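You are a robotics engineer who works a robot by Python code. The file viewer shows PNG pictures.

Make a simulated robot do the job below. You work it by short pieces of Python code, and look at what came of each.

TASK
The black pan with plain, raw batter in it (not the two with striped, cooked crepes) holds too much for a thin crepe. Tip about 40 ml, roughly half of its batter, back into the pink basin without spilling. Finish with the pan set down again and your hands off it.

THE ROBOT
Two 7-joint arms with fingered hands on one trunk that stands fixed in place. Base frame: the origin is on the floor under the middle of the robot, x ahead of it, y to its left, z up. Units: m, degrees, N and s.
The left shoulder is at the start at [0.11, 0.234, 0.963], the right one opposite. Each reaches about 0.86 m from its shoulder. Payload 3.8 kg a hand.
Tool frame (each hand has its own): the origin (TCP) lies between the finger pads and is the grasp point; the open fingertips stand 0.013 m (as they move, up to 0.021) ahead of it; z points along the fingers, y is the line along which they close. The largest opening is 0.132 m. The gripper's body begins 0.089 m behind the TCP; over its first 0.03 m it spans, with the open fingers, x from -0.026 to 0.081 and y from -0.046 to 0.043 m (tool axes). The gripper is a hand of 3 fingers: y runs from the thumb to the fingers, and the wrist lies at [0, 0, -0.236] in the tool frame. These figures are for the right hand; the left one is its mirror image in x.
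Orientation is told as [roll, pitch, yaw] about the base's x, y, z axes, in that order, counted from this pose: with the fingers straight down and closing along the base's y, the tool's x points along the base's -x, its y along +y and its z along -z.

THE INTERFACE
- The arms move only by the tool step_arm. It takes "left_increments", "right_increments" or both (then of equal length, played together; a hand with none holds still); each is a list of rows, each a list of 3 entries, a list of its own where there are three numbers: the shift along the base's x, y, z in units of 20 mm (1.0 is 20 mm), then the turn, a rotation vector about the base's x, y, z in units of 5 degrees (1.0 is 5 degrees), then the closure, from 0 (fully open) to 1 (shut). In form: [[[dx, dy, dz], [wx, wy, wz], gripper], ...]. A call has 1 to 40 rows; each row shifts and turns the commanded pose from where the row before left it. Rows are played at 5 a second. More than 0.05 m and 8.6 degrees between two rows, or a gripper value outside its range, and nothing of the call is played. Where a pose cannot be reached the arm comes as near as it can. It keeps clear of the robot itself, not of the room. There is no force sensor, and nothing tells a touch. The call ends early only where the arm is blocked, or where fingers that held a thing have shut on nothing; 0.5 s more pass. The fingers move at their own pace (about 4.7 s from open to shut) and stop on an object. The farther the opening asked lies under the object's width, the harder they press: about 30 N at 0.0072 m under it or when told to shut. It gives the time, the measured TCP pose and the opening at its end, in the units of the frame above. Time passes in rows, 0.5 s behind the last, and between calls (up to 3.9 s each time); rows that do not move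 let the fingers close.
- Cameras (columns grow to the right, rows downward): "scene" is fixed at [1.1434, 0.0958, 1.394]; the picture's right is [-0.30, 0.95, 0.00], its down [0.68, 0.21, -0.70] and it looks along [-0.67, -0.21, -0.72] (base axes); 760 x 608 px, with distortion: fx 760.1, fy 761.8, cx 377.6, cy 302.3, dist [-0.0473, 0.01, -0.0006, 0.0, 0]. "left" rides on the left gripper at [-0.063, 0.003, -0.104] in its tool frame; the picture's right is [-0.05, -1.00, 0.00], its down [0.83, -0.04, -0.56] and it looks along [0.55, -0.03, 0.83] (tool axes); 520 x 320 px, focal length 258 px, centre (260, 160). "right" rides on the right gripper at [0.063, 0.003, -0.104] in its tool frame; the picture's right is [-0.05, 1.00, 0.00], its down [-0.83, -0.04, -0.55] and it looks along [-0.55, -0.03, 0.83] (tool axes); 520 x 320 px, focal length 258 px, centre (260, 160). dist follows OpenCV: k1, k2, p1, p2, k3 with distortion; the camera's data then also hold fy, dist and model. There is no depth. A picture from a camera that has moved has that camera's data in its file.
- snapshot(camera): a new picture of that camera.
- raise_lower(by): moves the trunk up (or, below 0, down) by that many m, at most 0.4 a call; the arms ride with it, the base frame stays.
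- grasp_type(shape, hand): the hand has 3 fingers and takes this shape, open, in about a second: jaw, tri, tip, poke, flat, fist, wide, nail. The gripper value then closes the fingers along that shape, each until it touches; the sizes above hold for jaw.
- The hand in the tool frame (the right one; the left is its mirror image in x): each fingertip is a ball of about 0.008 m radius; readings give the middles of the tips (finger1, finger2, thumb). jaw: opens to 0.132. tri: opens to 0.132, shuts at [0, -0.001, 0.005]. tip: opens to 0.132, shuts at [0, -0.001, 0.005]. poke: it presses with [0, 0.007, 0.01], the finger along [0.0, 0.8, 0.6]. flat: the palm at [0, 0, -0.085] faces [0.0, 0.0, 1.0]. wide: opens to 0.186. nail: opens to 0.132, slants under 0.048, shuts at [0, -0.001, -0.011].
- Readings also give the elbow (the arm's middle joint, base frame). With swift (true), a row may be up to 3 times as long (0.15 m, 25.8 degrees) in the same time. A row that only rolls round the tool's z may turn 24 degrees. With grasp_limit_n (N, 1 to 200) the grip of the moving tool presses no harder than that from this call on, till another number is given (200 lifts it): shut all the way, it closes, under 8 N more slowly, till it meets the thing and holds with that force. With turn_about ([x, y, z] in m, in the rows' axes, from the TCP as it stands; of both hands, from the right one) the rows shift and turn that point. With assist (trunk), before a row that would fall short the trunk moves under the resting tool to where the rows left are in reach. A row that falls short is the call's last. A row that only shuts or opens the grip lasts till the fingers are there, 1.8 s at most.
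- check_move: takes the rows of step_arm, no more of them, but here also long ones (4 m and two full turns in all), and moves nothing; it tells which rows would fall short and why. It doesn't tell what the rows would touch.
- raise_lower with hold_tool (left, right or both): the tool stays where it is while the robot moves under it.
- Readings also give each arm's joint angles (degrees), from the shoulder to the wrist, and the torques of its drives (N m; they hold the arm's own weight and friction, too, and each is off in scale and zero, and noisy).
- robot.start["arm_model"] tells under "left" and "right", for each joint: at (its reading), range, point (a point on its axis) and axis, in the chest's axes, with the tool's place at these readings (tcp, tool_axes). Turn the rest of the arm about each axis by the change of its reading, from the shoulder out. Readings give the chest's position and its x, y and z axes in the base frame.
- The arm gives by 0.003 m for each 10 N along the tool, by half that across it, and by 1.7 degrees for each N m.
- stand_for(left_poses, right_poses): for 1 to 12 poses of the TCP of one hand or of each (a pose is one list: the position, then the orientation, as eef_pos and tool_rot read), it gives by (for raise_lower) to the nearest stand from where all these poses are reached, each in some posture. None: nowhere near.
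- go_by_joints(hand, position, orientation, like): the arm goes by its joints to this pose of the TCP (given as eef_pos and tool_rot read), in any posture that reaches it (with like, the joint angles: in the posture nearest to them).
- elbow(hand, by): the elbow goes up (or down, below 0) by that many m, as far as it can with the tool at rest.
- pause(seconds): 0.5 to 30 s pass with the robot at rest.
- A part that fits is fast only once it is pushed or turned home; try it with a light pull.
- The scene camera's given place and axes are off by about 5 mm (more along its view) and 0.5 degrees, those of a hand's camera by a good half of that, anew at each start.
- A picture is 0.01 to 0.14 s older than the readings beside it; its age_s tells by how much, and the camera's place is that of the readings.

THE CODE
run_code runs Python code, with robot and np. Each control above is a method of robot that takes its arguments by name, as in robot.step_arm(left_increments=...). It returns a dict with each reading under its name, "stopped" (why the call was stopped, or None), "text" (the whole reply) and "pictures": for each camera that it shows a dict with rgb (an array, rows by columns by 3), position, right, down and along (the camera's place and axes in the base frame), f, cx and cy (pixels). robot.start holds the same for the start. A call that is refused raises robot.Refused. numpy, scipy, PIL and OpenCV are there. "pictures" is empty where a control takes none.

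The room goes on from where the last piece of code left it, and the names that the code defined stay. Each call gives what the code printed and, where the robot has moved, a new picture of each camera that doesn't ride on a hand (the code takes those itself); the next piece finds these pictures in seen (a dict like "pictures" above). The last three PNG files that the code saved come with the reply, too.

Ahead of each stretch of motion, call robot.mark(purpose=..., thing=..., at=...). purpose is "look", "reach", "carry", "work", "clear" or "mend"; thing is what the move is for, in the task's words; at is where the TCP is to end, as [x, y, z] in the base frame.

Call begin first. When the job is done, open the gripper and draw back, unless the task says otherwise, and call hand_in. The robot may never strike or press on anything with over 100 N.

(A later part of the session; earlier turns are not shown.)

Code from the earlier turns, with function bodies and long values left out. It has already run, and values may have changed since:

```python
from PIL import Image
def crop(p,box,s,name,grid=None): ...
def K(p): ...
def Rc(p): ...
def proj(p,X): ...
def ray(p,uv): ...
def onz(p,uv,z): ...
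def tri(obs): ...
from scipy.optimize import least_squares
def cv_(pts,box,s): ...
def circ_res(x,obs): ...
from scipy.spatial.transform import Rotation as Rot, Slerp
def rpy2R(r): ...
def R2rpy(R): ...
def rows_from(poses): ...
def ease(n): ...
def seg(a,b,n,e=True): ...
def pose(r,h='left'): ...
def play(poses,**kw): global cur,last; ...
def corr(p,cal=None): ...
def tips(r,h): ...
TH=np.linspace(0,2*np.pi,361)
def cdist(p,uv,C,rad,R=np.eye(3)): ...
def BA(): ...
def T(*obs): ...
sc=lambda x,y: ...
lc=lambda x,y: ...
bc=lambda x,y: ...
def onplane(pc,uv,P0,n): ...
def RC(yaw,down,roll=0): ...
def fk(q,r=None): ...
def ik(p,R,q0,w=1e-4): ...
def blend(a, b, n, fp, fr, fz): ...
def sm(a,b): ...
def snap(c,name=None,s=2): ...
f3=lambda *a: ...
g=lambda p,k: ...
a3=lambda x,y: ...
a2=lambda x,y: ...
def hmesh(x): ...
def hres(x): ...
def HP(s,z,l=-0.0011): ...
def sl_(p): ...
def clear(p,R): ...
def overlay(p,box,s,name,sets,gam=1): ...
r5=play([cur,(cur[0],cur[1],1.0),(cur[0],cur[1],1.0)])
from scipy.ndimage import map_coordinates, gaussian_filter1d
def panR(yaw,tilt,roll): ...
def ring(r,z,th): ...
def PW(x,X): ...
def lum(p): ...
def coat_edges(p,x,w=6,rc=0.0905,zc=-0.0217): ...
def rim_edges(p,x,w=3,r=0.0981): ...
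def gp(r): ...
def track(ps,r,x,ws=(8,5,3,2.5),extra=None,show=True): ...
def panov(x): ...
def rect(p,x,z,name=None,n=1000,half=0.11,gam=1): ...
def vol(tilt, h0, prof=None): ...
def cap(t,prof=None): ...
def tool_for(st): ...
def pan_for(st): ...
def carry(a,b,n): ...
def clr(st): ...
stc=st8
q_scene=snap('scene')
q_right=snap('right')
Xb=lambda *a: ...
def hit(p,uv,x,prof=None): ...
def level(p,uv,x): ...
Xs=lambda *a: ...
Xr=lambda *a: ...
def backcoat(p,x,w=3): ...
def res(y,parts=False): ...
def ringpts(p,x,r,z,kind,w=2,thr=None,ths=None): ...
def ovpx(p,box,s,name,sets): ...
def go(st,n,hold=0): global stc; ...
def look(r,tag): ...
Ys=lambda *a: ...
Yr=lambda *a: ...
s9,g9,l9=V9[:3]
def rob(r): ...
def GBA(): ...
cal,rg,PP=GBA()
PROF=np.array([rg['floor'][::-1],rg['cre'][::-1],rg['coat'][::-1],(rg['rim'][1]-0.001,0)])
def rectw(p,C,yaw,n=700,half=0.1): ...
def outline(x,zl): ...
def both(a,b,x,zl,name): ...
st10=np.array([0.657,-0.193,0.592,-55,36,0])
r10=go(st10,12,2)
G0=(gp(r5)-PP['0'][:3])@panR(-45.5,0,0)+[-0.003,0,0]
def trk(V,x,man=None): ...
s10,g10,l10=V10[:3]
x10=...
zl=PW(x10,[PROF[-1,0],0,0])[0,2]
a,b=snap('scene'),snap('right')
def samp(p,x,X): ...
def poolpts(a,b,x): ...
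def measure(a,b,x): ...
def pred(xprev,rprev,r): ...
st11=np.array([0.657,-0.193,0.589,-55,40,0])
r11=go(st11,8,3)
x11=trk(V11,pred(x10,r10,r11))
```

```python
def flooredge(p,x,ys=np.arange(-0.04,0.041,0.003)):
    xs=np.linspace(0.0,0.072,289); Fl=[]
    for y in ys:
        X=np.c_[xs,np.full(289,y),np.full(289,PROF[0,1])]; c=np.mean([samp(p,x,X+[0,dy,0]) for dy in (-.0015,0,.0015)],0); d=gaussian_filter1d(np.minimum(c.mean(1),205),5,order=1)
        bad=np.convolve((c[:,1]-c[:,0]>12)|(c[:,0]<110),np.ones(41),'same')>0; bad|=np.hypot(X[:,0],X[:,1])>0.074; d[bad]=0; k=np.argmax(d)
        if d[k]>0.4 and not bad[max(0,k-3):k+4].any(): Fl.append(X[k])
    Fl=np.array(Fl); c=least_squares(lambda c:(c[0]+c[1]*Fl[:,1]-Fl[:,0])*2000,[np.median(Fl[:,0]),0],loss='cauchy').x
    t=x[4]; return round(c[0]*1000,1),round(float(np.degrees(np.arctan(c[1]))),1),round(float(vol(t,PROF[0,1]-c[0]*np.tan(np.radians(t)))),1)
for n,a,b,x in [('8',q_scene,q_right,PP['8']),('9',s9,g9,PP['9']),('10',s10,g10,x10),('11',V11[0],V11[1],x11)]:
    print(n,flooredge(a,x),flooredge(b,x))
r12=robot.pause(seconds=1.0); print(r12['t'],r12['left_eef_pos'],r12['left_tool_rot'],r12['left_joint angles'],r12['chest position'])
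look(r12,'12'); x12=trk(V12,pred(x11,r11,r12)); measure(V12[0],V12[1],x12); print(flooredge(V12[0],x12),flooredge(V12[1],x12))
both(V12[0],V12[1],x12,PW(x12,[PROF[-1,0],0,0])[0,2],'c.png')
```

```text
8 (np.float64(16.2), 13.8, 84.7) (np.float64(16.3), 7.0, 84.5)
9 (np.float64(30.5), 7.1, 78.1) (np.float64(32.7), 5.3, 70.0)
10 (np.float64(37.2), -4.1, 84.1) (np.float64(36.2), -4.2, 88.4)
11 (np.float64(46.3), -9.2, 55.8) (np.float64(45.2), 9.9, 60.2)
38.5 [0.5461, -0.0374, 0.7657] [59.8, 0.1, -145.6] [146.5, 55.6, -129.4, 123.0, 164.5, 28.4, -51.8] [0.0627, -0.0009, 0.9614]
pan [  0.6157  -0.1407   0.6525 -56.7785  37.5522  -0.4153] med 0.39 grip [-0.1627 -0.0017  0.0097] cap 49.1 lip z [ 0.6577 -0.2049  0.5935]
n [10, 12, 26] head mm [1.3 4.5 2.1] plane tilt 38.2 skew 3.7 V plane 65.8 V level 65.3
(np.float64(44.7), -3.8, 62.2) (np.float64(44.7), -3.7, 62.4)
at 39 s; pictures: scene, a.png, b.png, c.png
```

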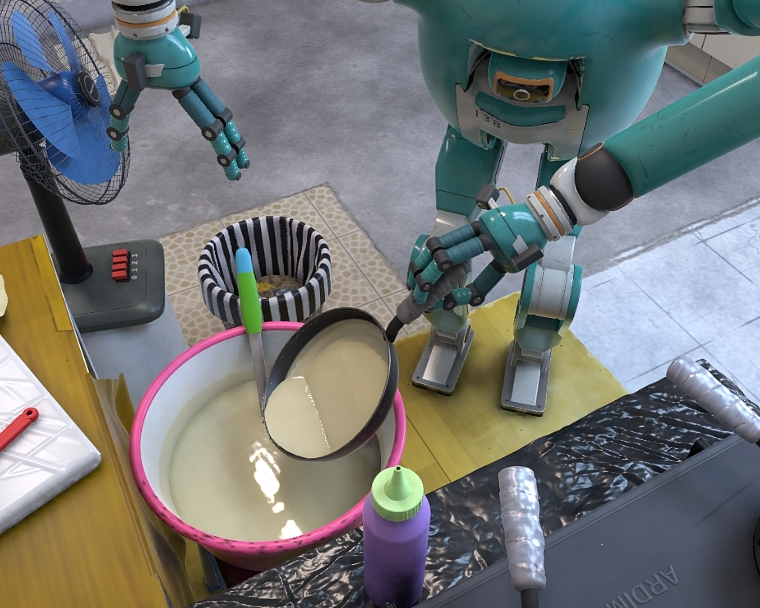

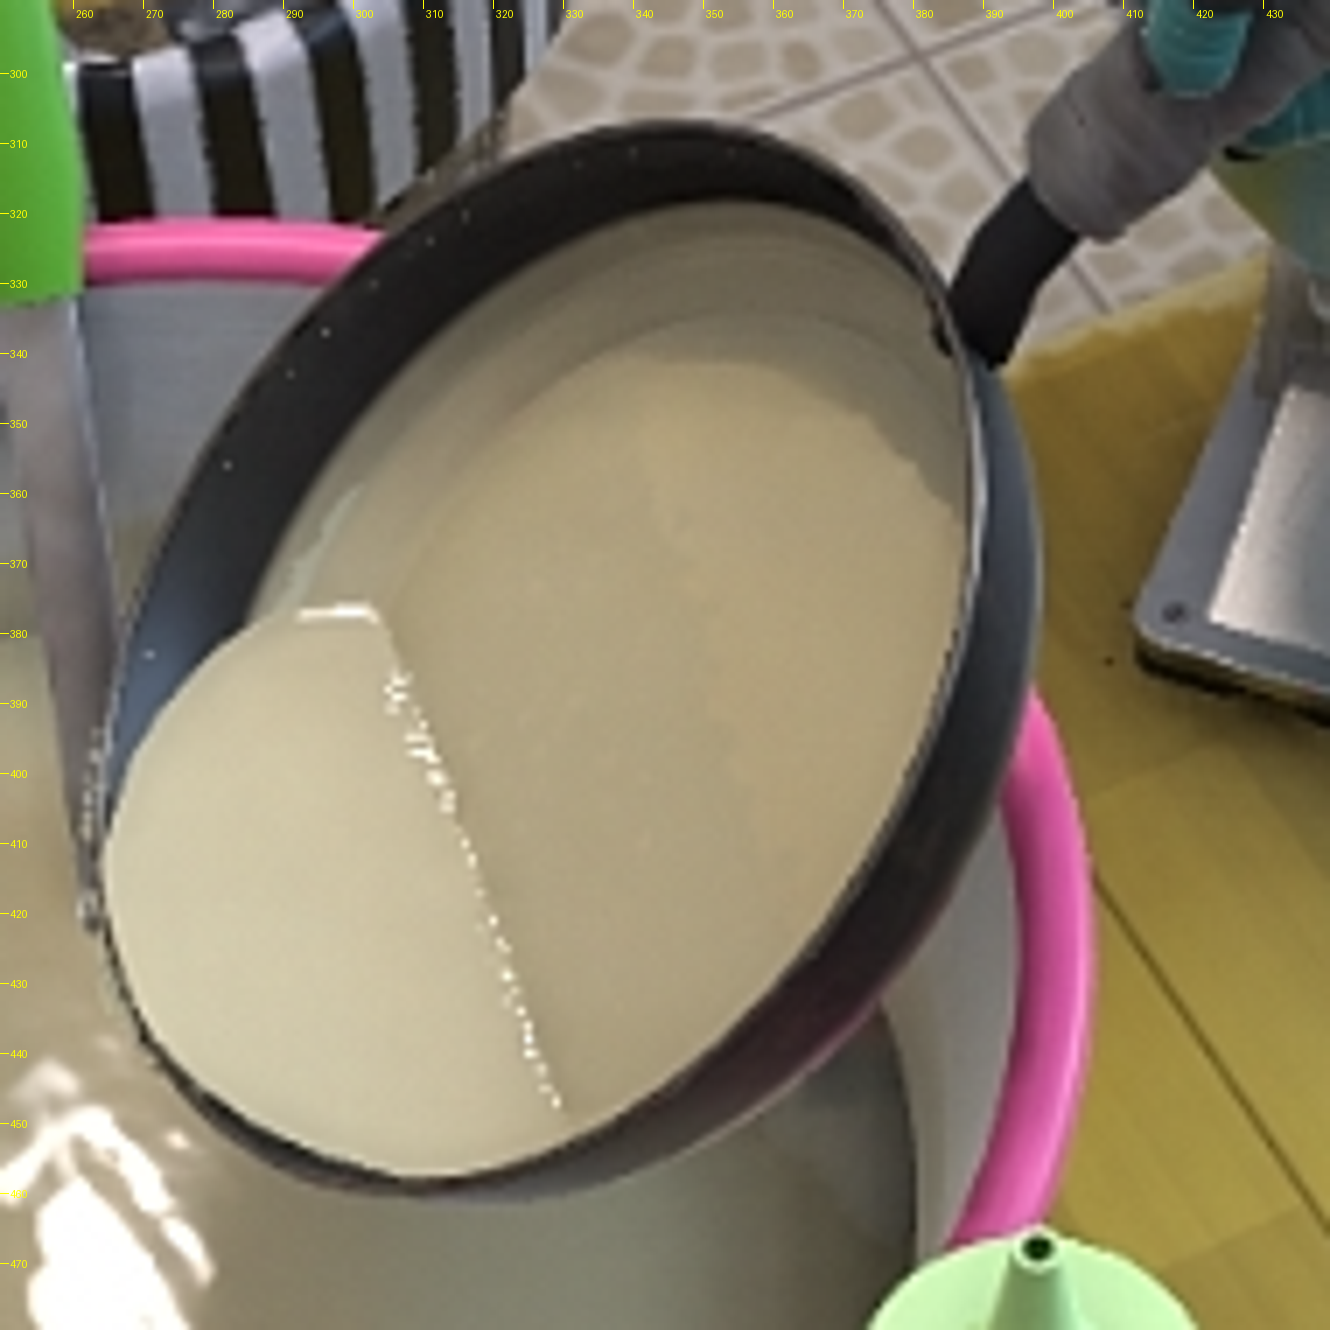

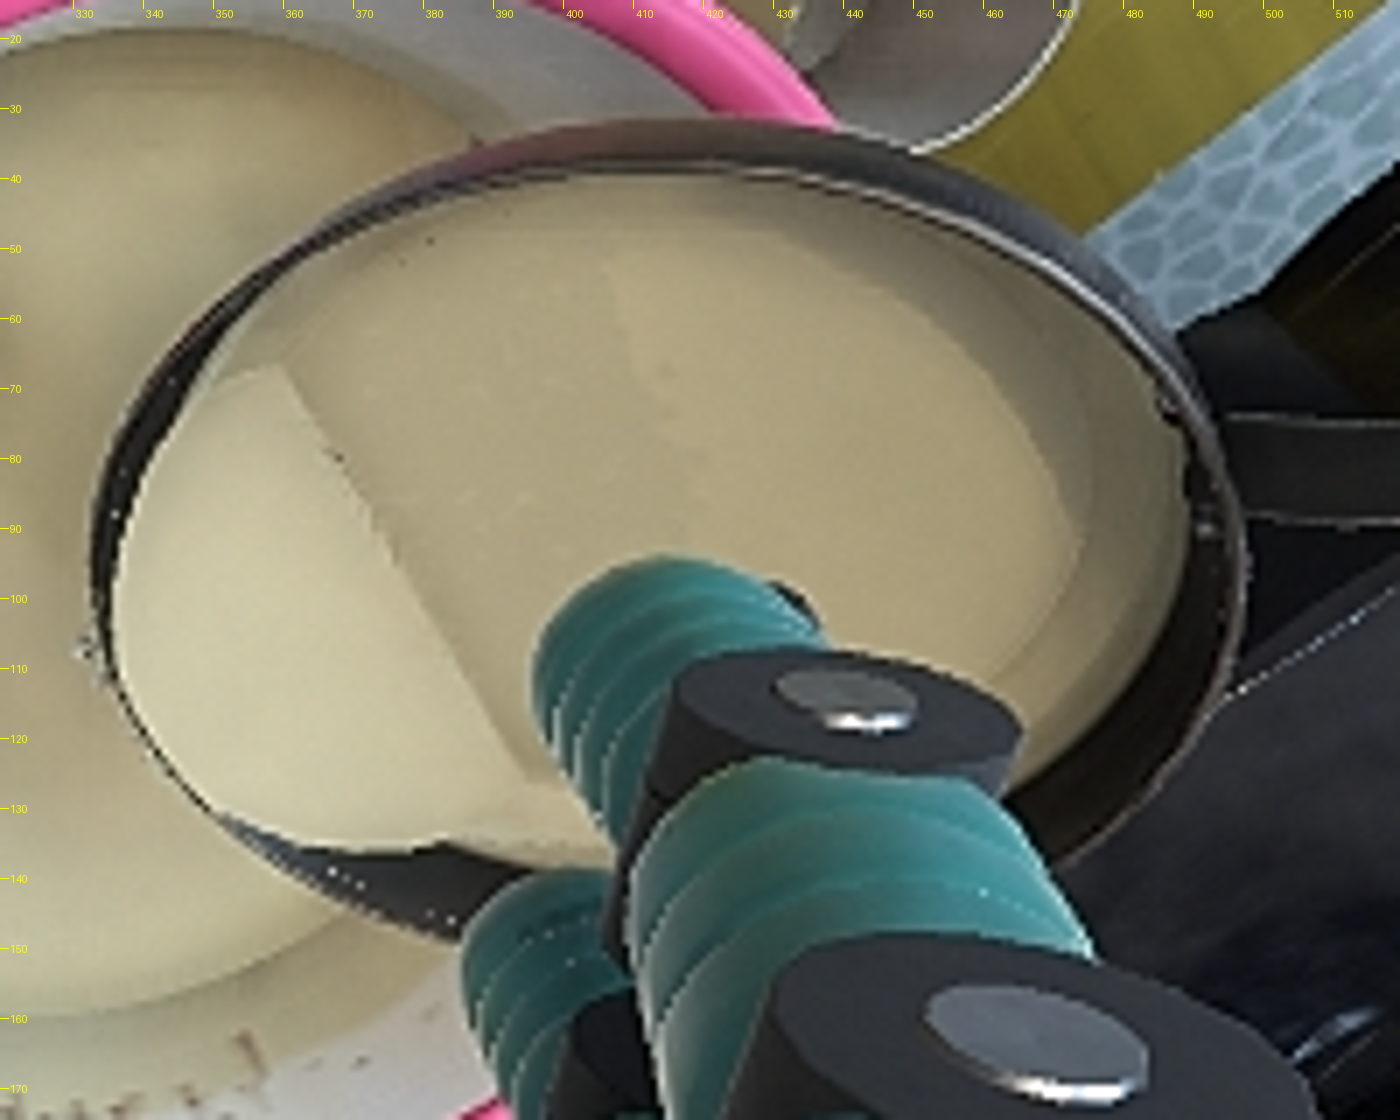

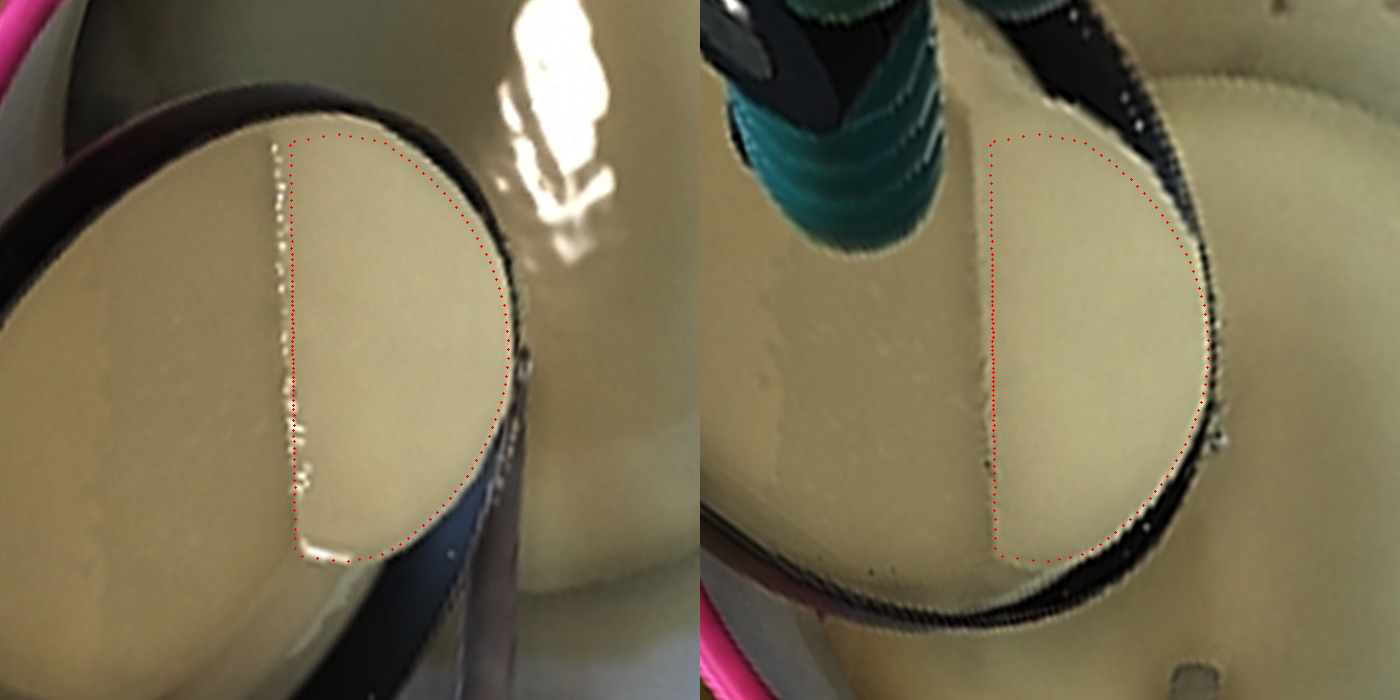

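```python
qn=np.array(r12['left_joint angles']); last=r12
for st in ([0.657,-0.193,0.589,-55,40,0],[0.657,-0.193,0.589,-55,45,0],[0.657,-0.193,0.589,-55,48,0],[0.657,-0.193,0.589,-60,45,0],[0.657,-0.193,0.589,-50,45,0],[0.657,-0.193,0.605,-55,45,0],[0.657,-0.193,0.605,-60,45,0]):
    tp=tool_for(st); q,e=ik(tp[0],tp[1],qn); print(st,q.round(1),round(e,4),robot.check_move(left_increments=rows_from([tool_for(stc+(np.array(st)-stc)*s) for s in ease(10)]))['text'].split('\n')[0])
for t in (37.55,41,42,43,44): print(t,[round(float(vol(t,-PROF[-1,0]*np.tan(np.radians(t))+h/np.cos(np.radians(t)))),1) for h in (0,0.0012,0.0023)])
```

```text
[0.657, -0.193, 0.589, -55, 40, 0] [ 147.    55.7 -129.9  123.1  164.    28.3  -51.3] 0.0 every row is in reach
[0.657, -0.193, 0.589, -55, 45, 0] [ 158.4   47.7 -137.8  119.3  164.    22.4  -38.8] 0.0 every row is in reach
[0.657, -0.193, 0.589, -55, 48, 0] [ 162.8   43.8 -140.1  116.4  164.    17.5  -33. ] 0.0 every row is in reach
[0.657, -0.193, 0.589, -60, 45, 0] [ 151.8   54.5 -130.9  115.   164.    12.4  -49.1] 0.0 every row is in reach
[0.657, -0.193, 0.589, -50, 45, 0] [ 165.7   37.1 -145.1  122.6  164.    31.8  -24.5] 0.0001 every row is in reach
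[0.657, -0.193, 0.605, -55, 45, 0] [ 161.3   48.  -138.6  119.7  164.    20.7  -37. ] 0.0 every row is in reach
[0.657, -0.193, 0.605, -60, 45, 0] [ 154.8   54.8 -131.9  115.3  164.    11.1  -47.3] 0.0 every row is in reach
37.55 [49.1, 56.6, 63.8]
41 [37.7, 44.1, 50.4]
42 [34.8, 41.0, 47.0]
43 [32.1, 38.0, 43.9]
44 [29.6, 35.3, 40.9]
at 39 s; pictures: scene
```

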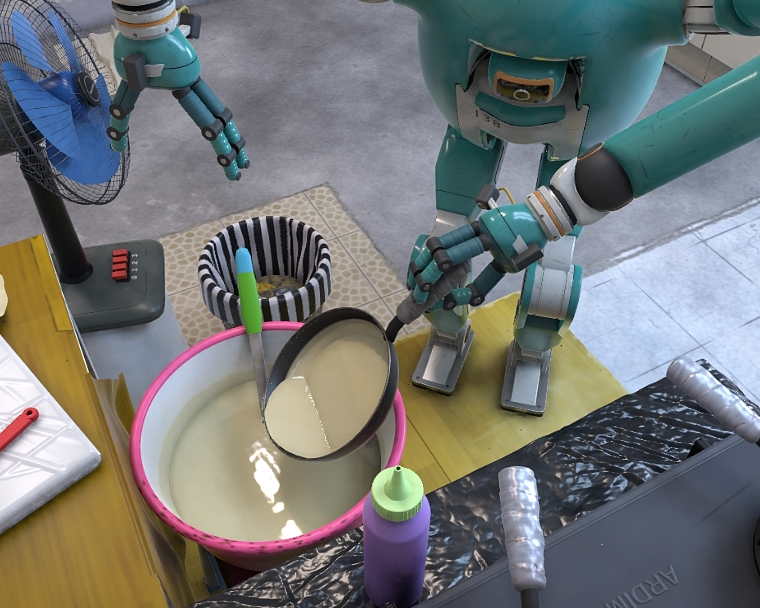

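```python
st13=np.array([0.657,-0.193,0.587,-57,45,0])
robot.mark(purpose='work',thing='tip batter from the black pan into the pink basin',at=list(map(float,tool_for(st13)[0])))
r13=go(st13,14,4); look(r13,'13')
x13=trk(V13,pred(x12,r12,r13)); print(pred(x12,r12,r13)); measure(V13[0],V13[1],x13); print(flooredge(V13[0],x13),flooredge(V13[1],x13))
both(V13[0],V13[1],x13,PW(x13,[PROF[-1,0],0,0])[0,2],'b.png'); Image.fromarray(V13[2]['rgb']).resize((1040,640)).save('c.png')
```

```text
clear [0.034 0.109 0.571]
None t 42.2 [0.5604, -0.0465, 0.7806] [54.9, 0.0, -147.7] gap 0.0192 cmd [ 0.5596 -0.0469  0.7794] [  54.7    0.1 -147.7]
 q [155.9, 50.2, -135.5, 117.5, 162.0, 18.7, -40.8] tau [16.07, 3.39, 6.68, -3.57, -0.4, 1.49, -0.04] elbow [0.3809, 0.3082, 1.1312] tips [[-0.0121, 0.0114, 0.0039], [0.0129, 0.0133, 0.0054], [-0.0001, -0.0221, 0.0031]] chest [0.0634, 0.0006, 0.9611]
pan [  0.6214  -0.1461   0.659  -59.3931  41.9015  -0.994 ] med 0.41 grip [-0.1638 -0.0017  0.0081] cap 35.1 lip z [ 0.6581 -0.2082  0.5943]
[  0.6205617   -0.14384587   0.65721145 -59.04888311  42.44876999  -0.68674932]
n [9, 11, 26] head mm [11.  10.7  2.1] plane tilt 49.3 skew 1.9 V plane 80.0 V level 73.2
(np.float64(53.5), 11.7, 40.6) (np.float64(51.6), -13.0, 47.5)
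at 43 s; pictures: scene, a.png, b.png, c.png
```

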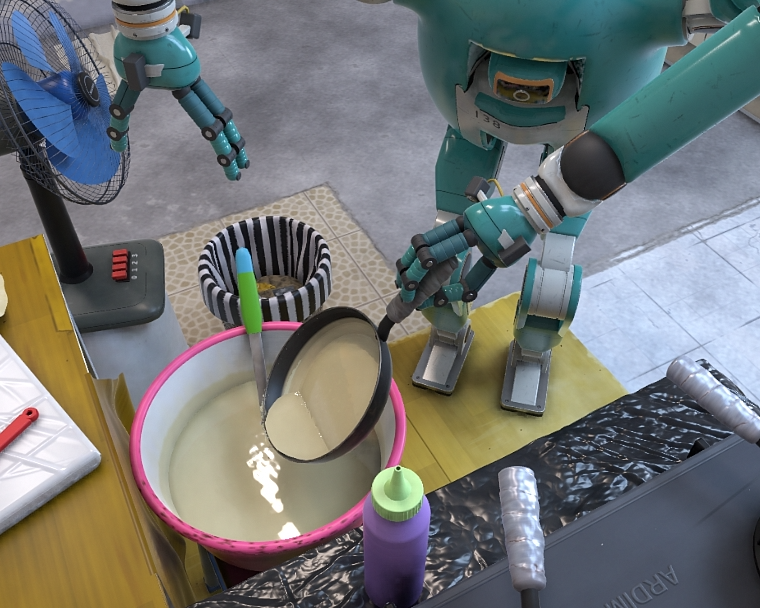

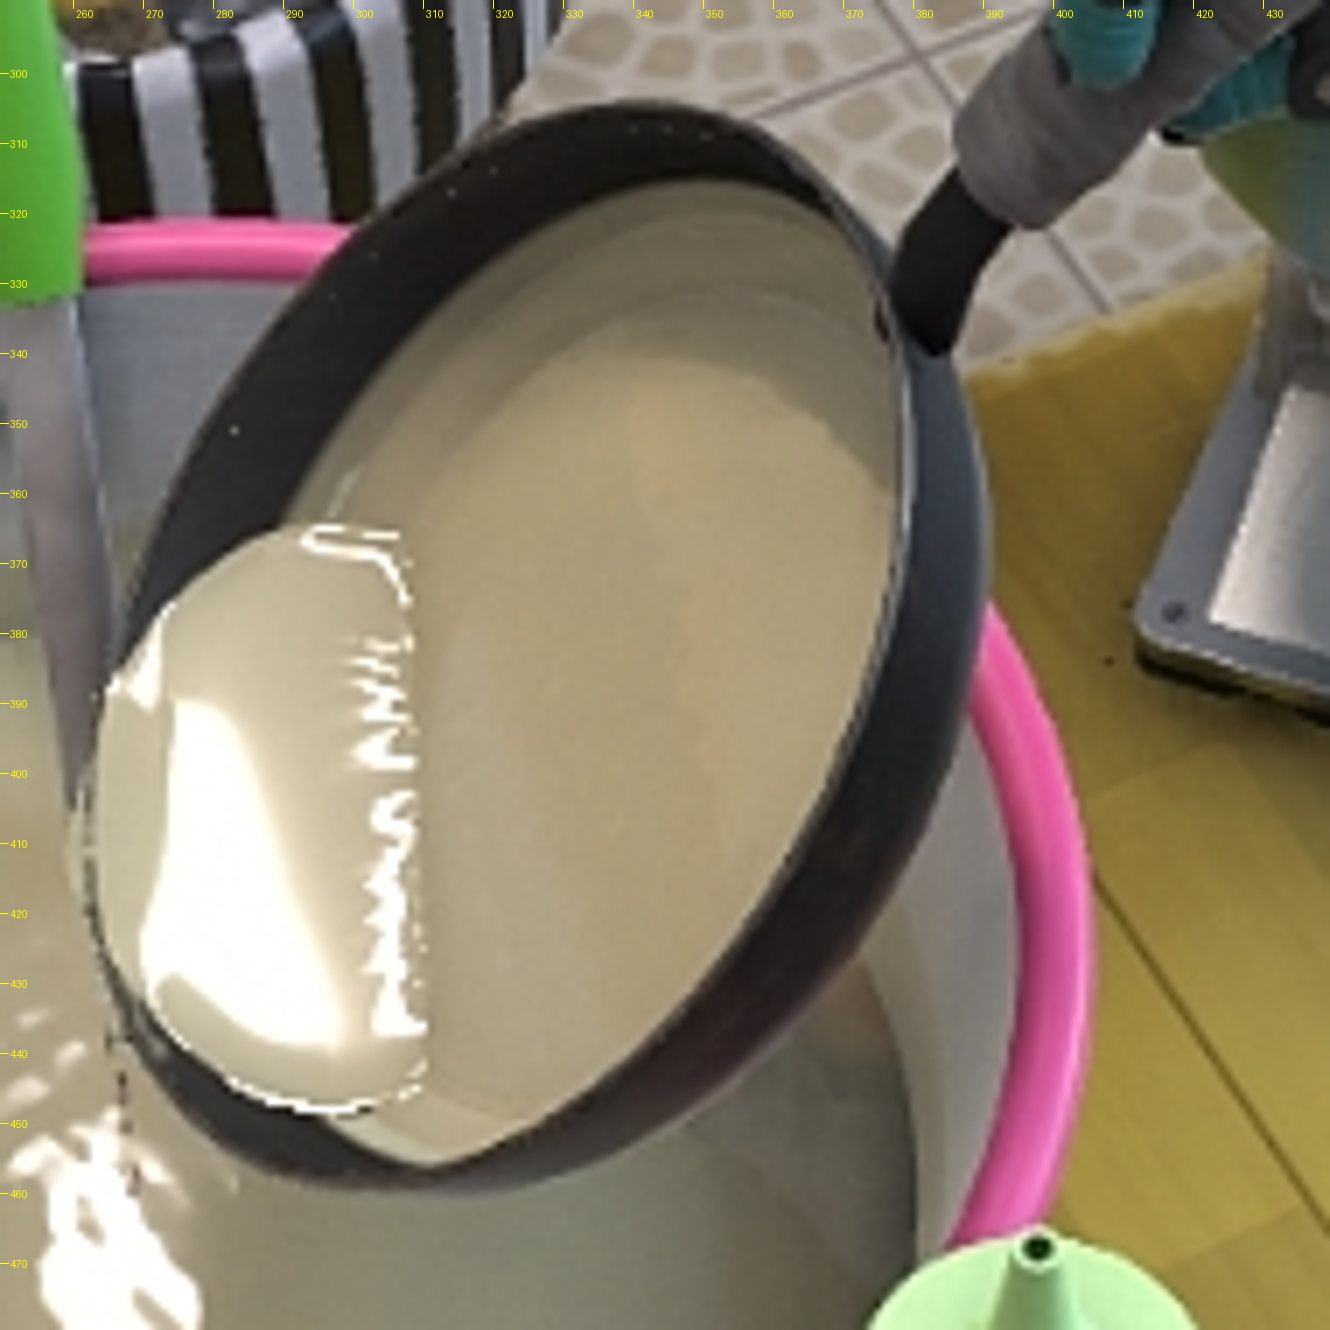

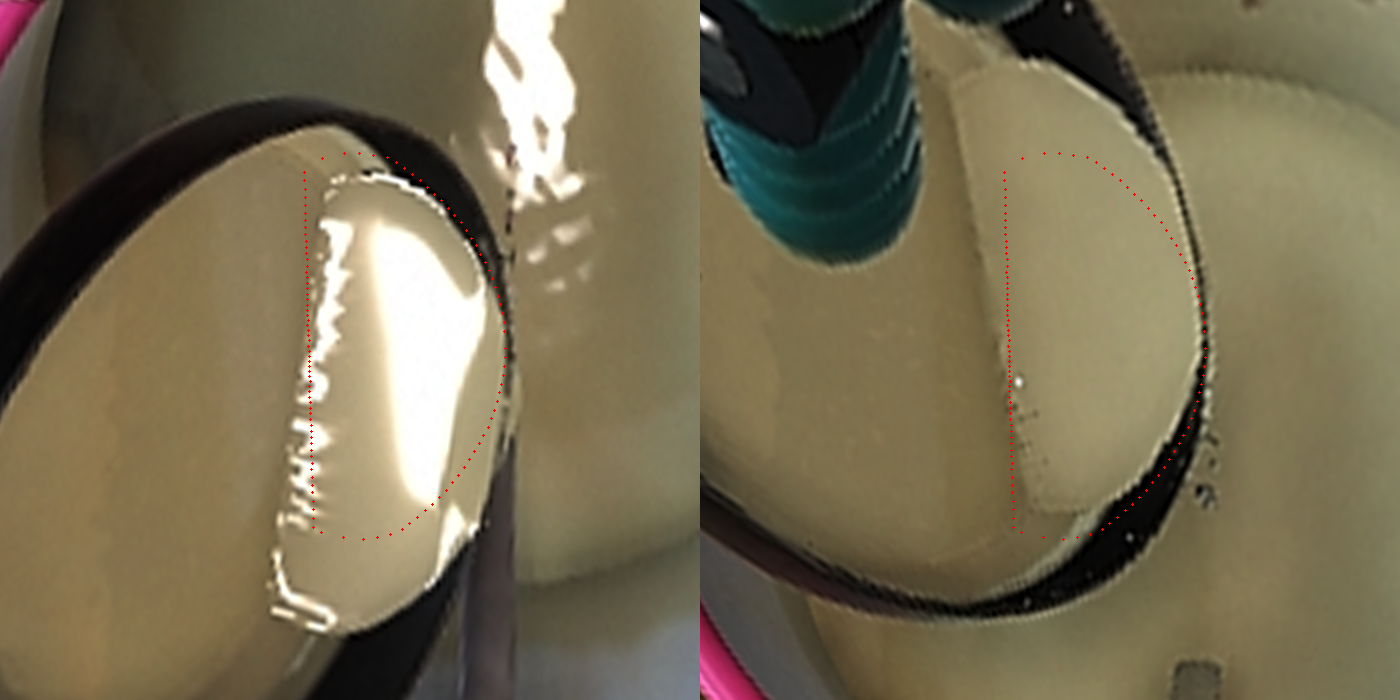

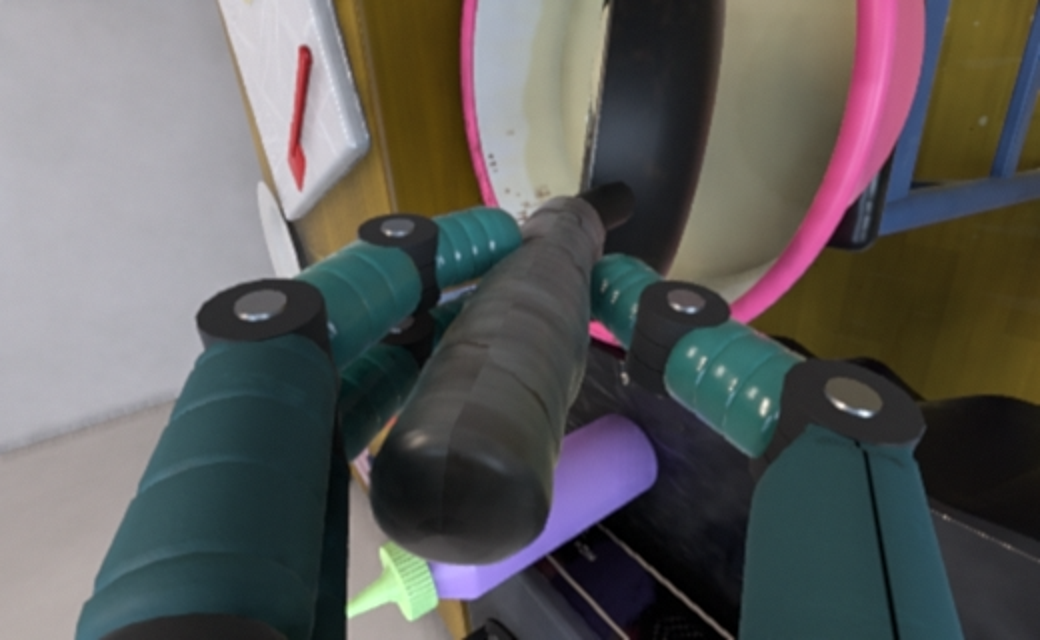

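```python
def planevol(P):
    c=np.linalg.lstsq(np.c_[P[:,:2],np.ones(len(P))],P[:,2],rcond=None)[0]; tp=np.degrees(np.arctan(np.hypot(*c[:2])))
    return 'tilt %.1f skew %.1f V %.1f res %.1f'%(tp,np.degrees(np.arctan2(c[1],c[0])),vol(tp,c[2]),1000*np.std(np.c_[P[:,:2],np.ones(len(P))]@c-P[:,2]))
def single(p,x):
    z=np.linspace(-0.026,0.002,113); r=np.interp(z,PROF[:,1],PROF[:,0]); Wl=[]
    for t in np.radians(np.arange(-70,-10,2.) if p['cam']=='scene' else np.arange(14,70,2.)):
        X=np.c_[r*np.cos(t),r*np.sin(t),z]; c=samp(p,x,X); d=-gaussian_filter1d(c[:,0],4,order=1); k=np.argmax(d)
        if -0.018<z[k]<-0.003 and d[k]>2 and not (c[:,1]-c[:,0]>25).any(): Wl.append(X[k])
    x0_,sk,_=flooredge(p,x); ys=np.linspace(-0.04,0.04,len(Wl)); Fl=np.c_[x0_/1000+np.tan(np.radians(sk))*ys,ys,np.full(len(ys),PROF[0,1])]
    return planevol(np.vstack([Wl,Fl]))
sl=dict(seen['scene'],cam='scene')
for n,a,b,x in [('8',q_scene,q_right,PP['8']),('9',s9,g9,PP['9']),('10',s10,g10,x10),('11',V11[0],V11[1],x11),('12',V12[0],V12[1],x12),('13',V13[0],V13[1],x13),('last',sl,sl,x13)]:
    print(n,single(a,x),'|',single(b,x))
both(sl,V13[1],x13,PW(x13,[PROF[-1,0],0,0])[0,2],'a.png')
```

```text
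8 tilt 18.9 skew -12.0 V 86.4 res 0.4 | tilt 16.3 skew 22.1 V 82.2 res 4.4
9 tilt 28.4 skew -6.5 V 85.2 res 0.2 | tilt 28.9 skew -4.9 V 78.7 res 0.3
10 tilt 33.6 skew 3.7 V 80.3 res 0.2 | tilt 32.6 skew 4.5 V 80.3 res 0.2
11 tilt 39.3 skew 8.7 V 63.7 res 0.3 | tilt 38.8 skew -9.0 V 67.2 res 0.5
12 tilt 38.0 skew 3.2 V 64.4 res 0.3 | tilt 37.4 skew 5.0 V 63.0 res 0.5
13 tilt 35.7 skew -18.5 V 37.1 res 3.0 | tilt 40.4 skew 14.2 V 50.1 res 0.6
last tilt 40.3 skew 12.7 V 42.0 res 0.2 | tilt 40.3 skew 12.7 V 42.0 res 0.2
at 43 s; pictures: a.png
```

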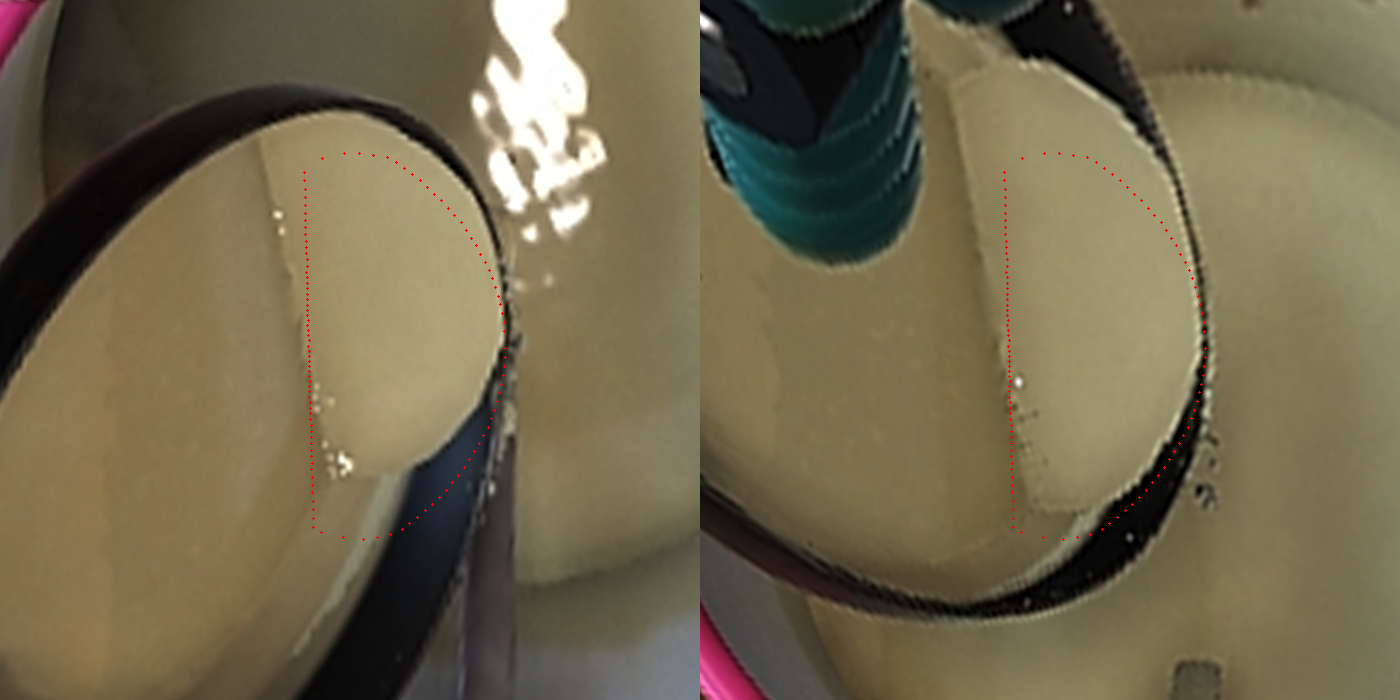

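```python
st14=np.array([0.657,-0.193,0.603,-55,29,0])
robot.mark(purpose='work',thing='tip batter from the black pan into the pink basin',at=list(map(float,tool_for(st14)[0])))
r14=go(st14,16,3); look(r14,'14')
x14=trk(V14,pred(x13,r13,r14)); print(pred(x13,r13,r14)); measure(V14[0],V14[1],x14); print(flooredge(V14[0],x14),flooredge(V14[1],x14))
Image.fromarray(V14[2]['rgb']).resize((1040,640)).save('c.png')
print(single(V14[0],x14),single(V14[1],x14))
```

```text
clear [0.027 0.109 0.571]
None t 47.5 [0.5287, -0.0116, 0.7391] [70.6, 0.4, -145.7] gap 0.0189 cmd [ 0.528  -0.0125  0.7396] [  70.7    0.3 -145.7]
 q [133.0, 60.4, -128.7, 126.0, 140.0, 41.1, -44.4] tau [14.75, 2.99, 7.25, -0.3, -0.99, 1.7, -0.07] elbow [0.393, 0.3828, 1.0276] tips [[-0.0124, 0.0113, 0.0056], [0.0129, 0.0133, 0.0054], [0.0002, -0.0207, 0.0033]] chest [0.0627, -0.0003, 0.9626]
pan [  0.6103  -0.1276   0.6487 -55.677   28.1588   0.3722] med 0.33 grip [-0.1627 -0.0017  0.0093] cap 98.9 lip z [ 0.6585 -0.1981  0.603 ]
[  0.609711    -0.13230666   0.65359297 -56.90763667  26.21622705  -0.03770089]
n [1, 16, 6] head mm [-11.2   2.3  -5.4] plane tilt 26.3 skew 18.8 V plane 61.8 V level 58.3
(np.float64(40.3), -17.5, 48.8) (np.float64(42.9), -23.0, 41.3)
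tilt 29.7 skew 17.5 V 59.9 res 0.1 tilt 28.7 skew 21.5 V 51.3 res 0.5
at 48 s; pictures: scene, a.png, b.png, c.png
```

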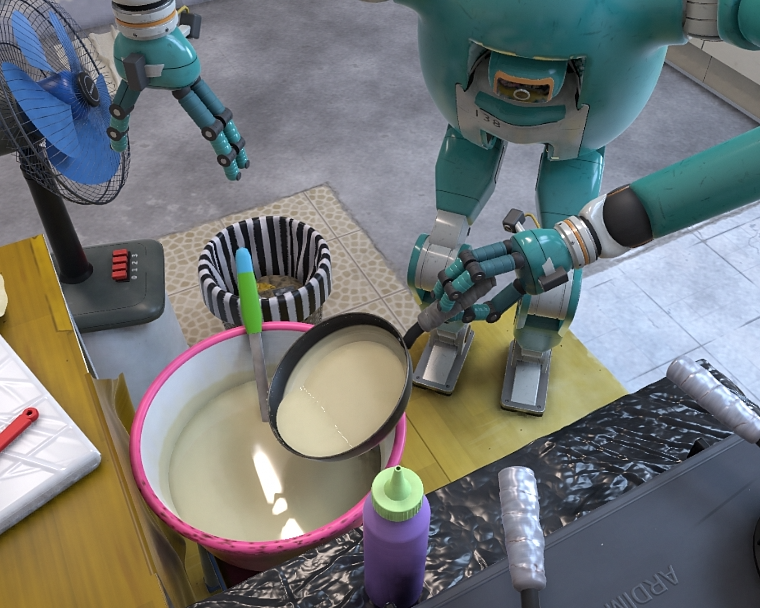

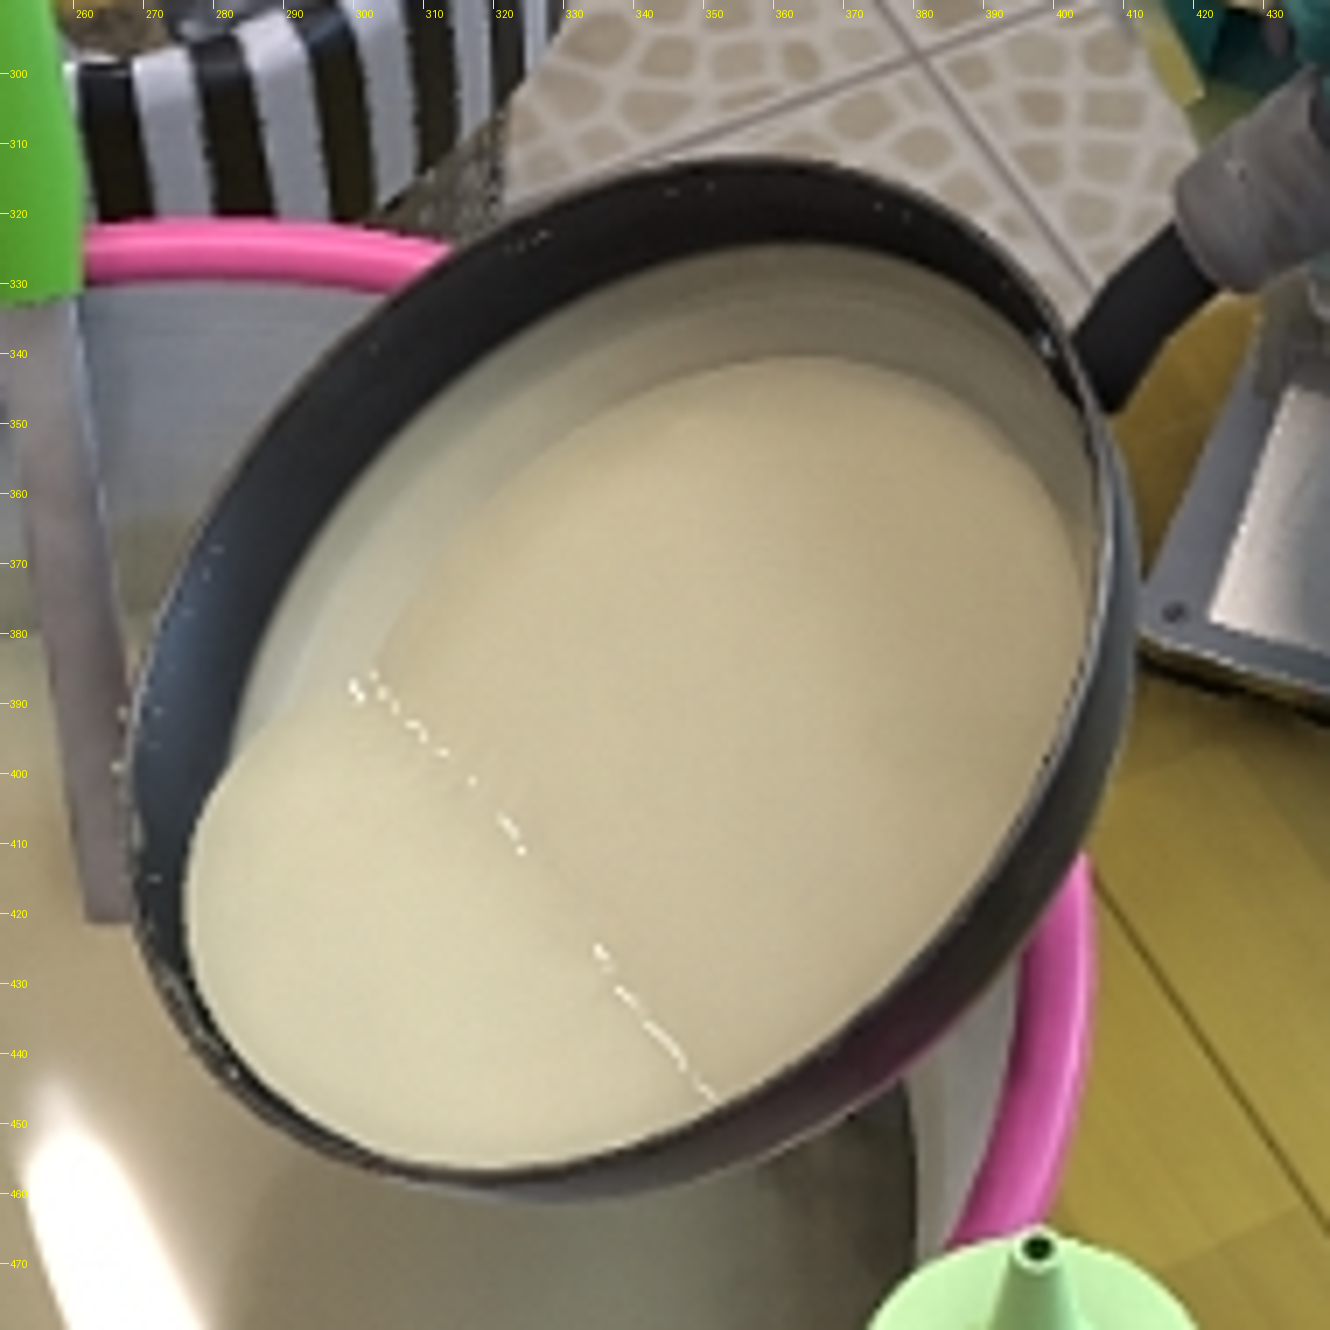

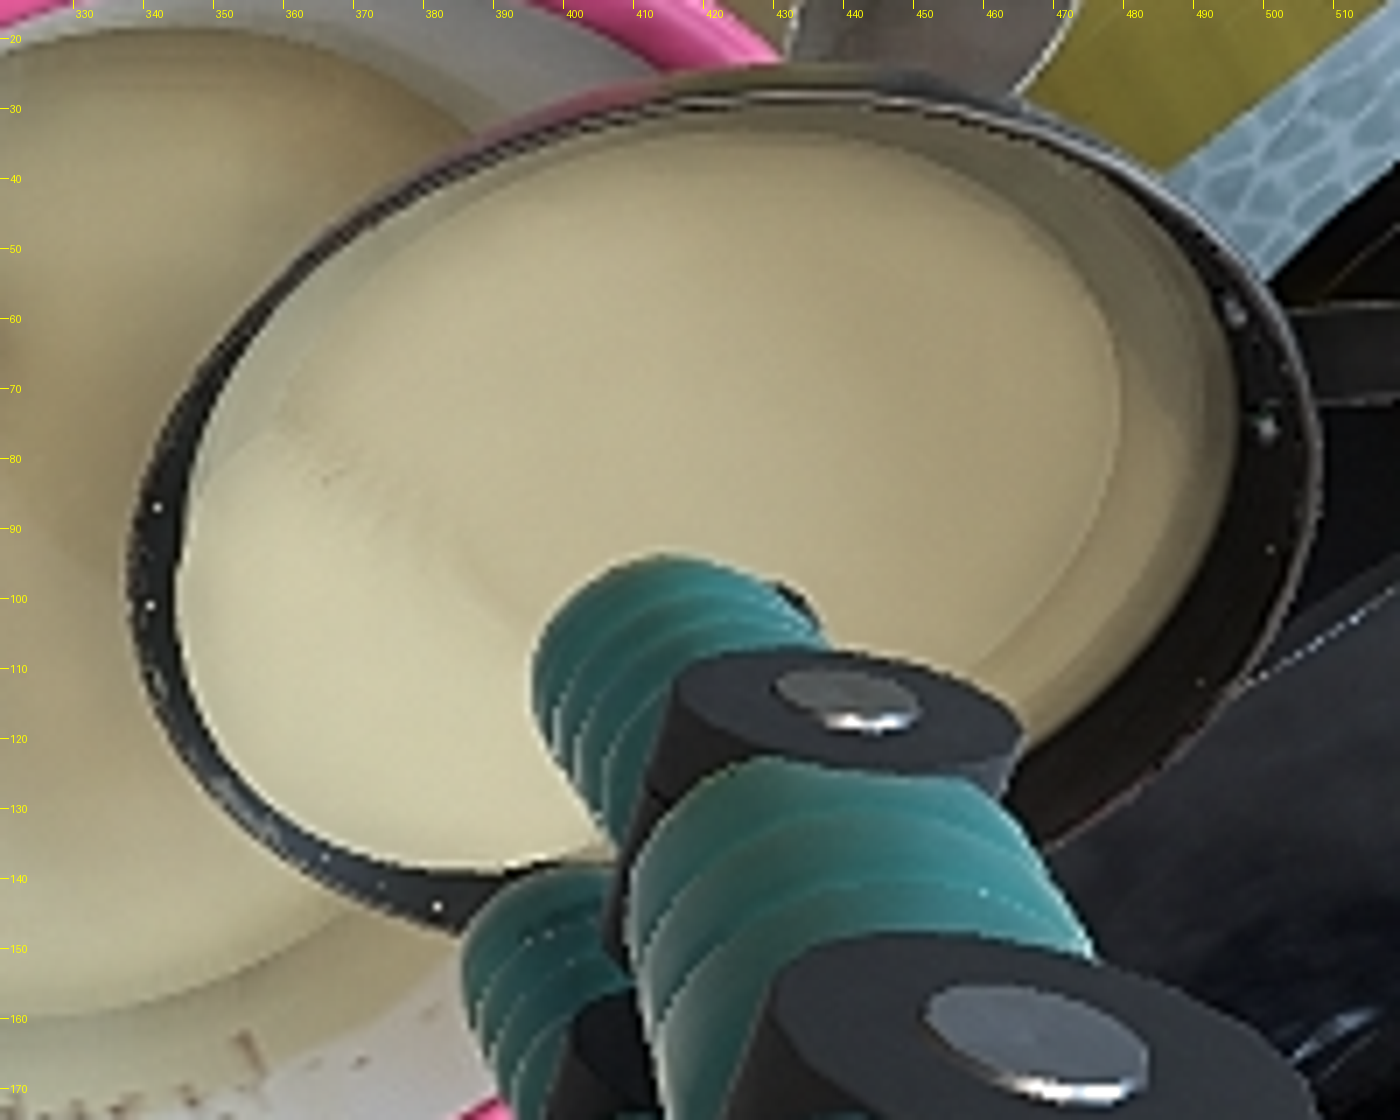

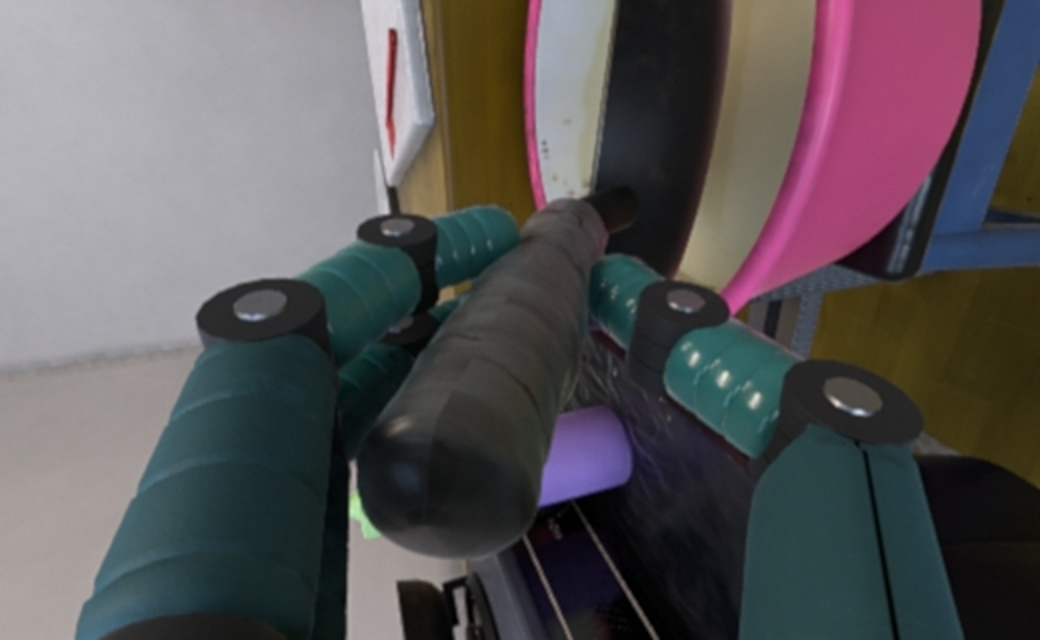

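```python
SER=[]
for i in range(3):
    r15=robot.pause(seconds=1.0); look(r15,'15'); x15=trk(V15,x14); SER.append((V15,x15))
    try:
        measure(V15[0],V15[1],x15); print(r15['t'],single(V15[0],x15),'|',single(V15[1],x15))
    except Exception as e: print(e)
    both(V15[0],V15[1],x15,PW(x15,[PROF[-1,0],0,0])[0,2]-0.007,'abc'[i]+'2.png')
t=x15[4]; print([round(float(vol(t,-PROF[-1,0]*np.tan(np.radians(t))+h/np.cos(np.radians(t)))),1) for h in (-.008,-.007,-.006,-.005)])
import os
for k in 'abc': Image.open(k+'2.png').copy().save(k+'.png')
```

```text
pan [  0.6077  -0.1288   0.6482 -56.8081  28.563   -0.0988] med 0.36 grip [-0.1626 -0.0017  0.009 ] cap 95.9 lip z [ 0.6543 -0.1999  0.6019]
n [6, 10, 14] head mm [-6.4 -2.9 -5.3] plane tilt 27.7 skew 5.4 V plane 58.7 V level 55.8
48.5 tilt 28.5 skew 3.8 V 55.7 res 0.2 | tilt 29.1 skew 5.2 V 54.6 res 0.4
pan [  0.6082  -0.1286   0.6484 -56.5843  28.757   -0.0941] med 0.32 grip [-0.1626 -0.0017  0.0081] cap 94.5 lip z [ 0.6549 -0.1995  0.6019]
n [16, 2, 7] head mm [ 0.5 -8.9 -2.4] plane tilt 26.4 skew -10.5 V plane 62.6 V level 66.8
49.5 tilt 29.0 skew -19.1 V 50.8 res 1.1 | tilt 31.2 skew -12.4 V 57.2 res 0.2
pan [  0.6093  -0.1278   0.6484 -56.0619  28.7039   0.1549] med 0.32 grip [-0.1626 -0.0017  0.0084] cap 94.9 lip z [ 0.6567 -0.1983  0.6019]
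n [11, 6, 13] head mm [-3.1 -5.4 -5.3] plane tilt 28.1 skew -3.1 V plane 60.0 V level 56.5
50.5 tilt 28.7 skew -5.4 V 56.1 res 0.2 | tilt 29.6 skew -2.7 V 54.7 res 0.4
[36.6, 42.3, 48.4, 55.0]
at 51 s; pictures: scene, a.png, b.png, c.png
```

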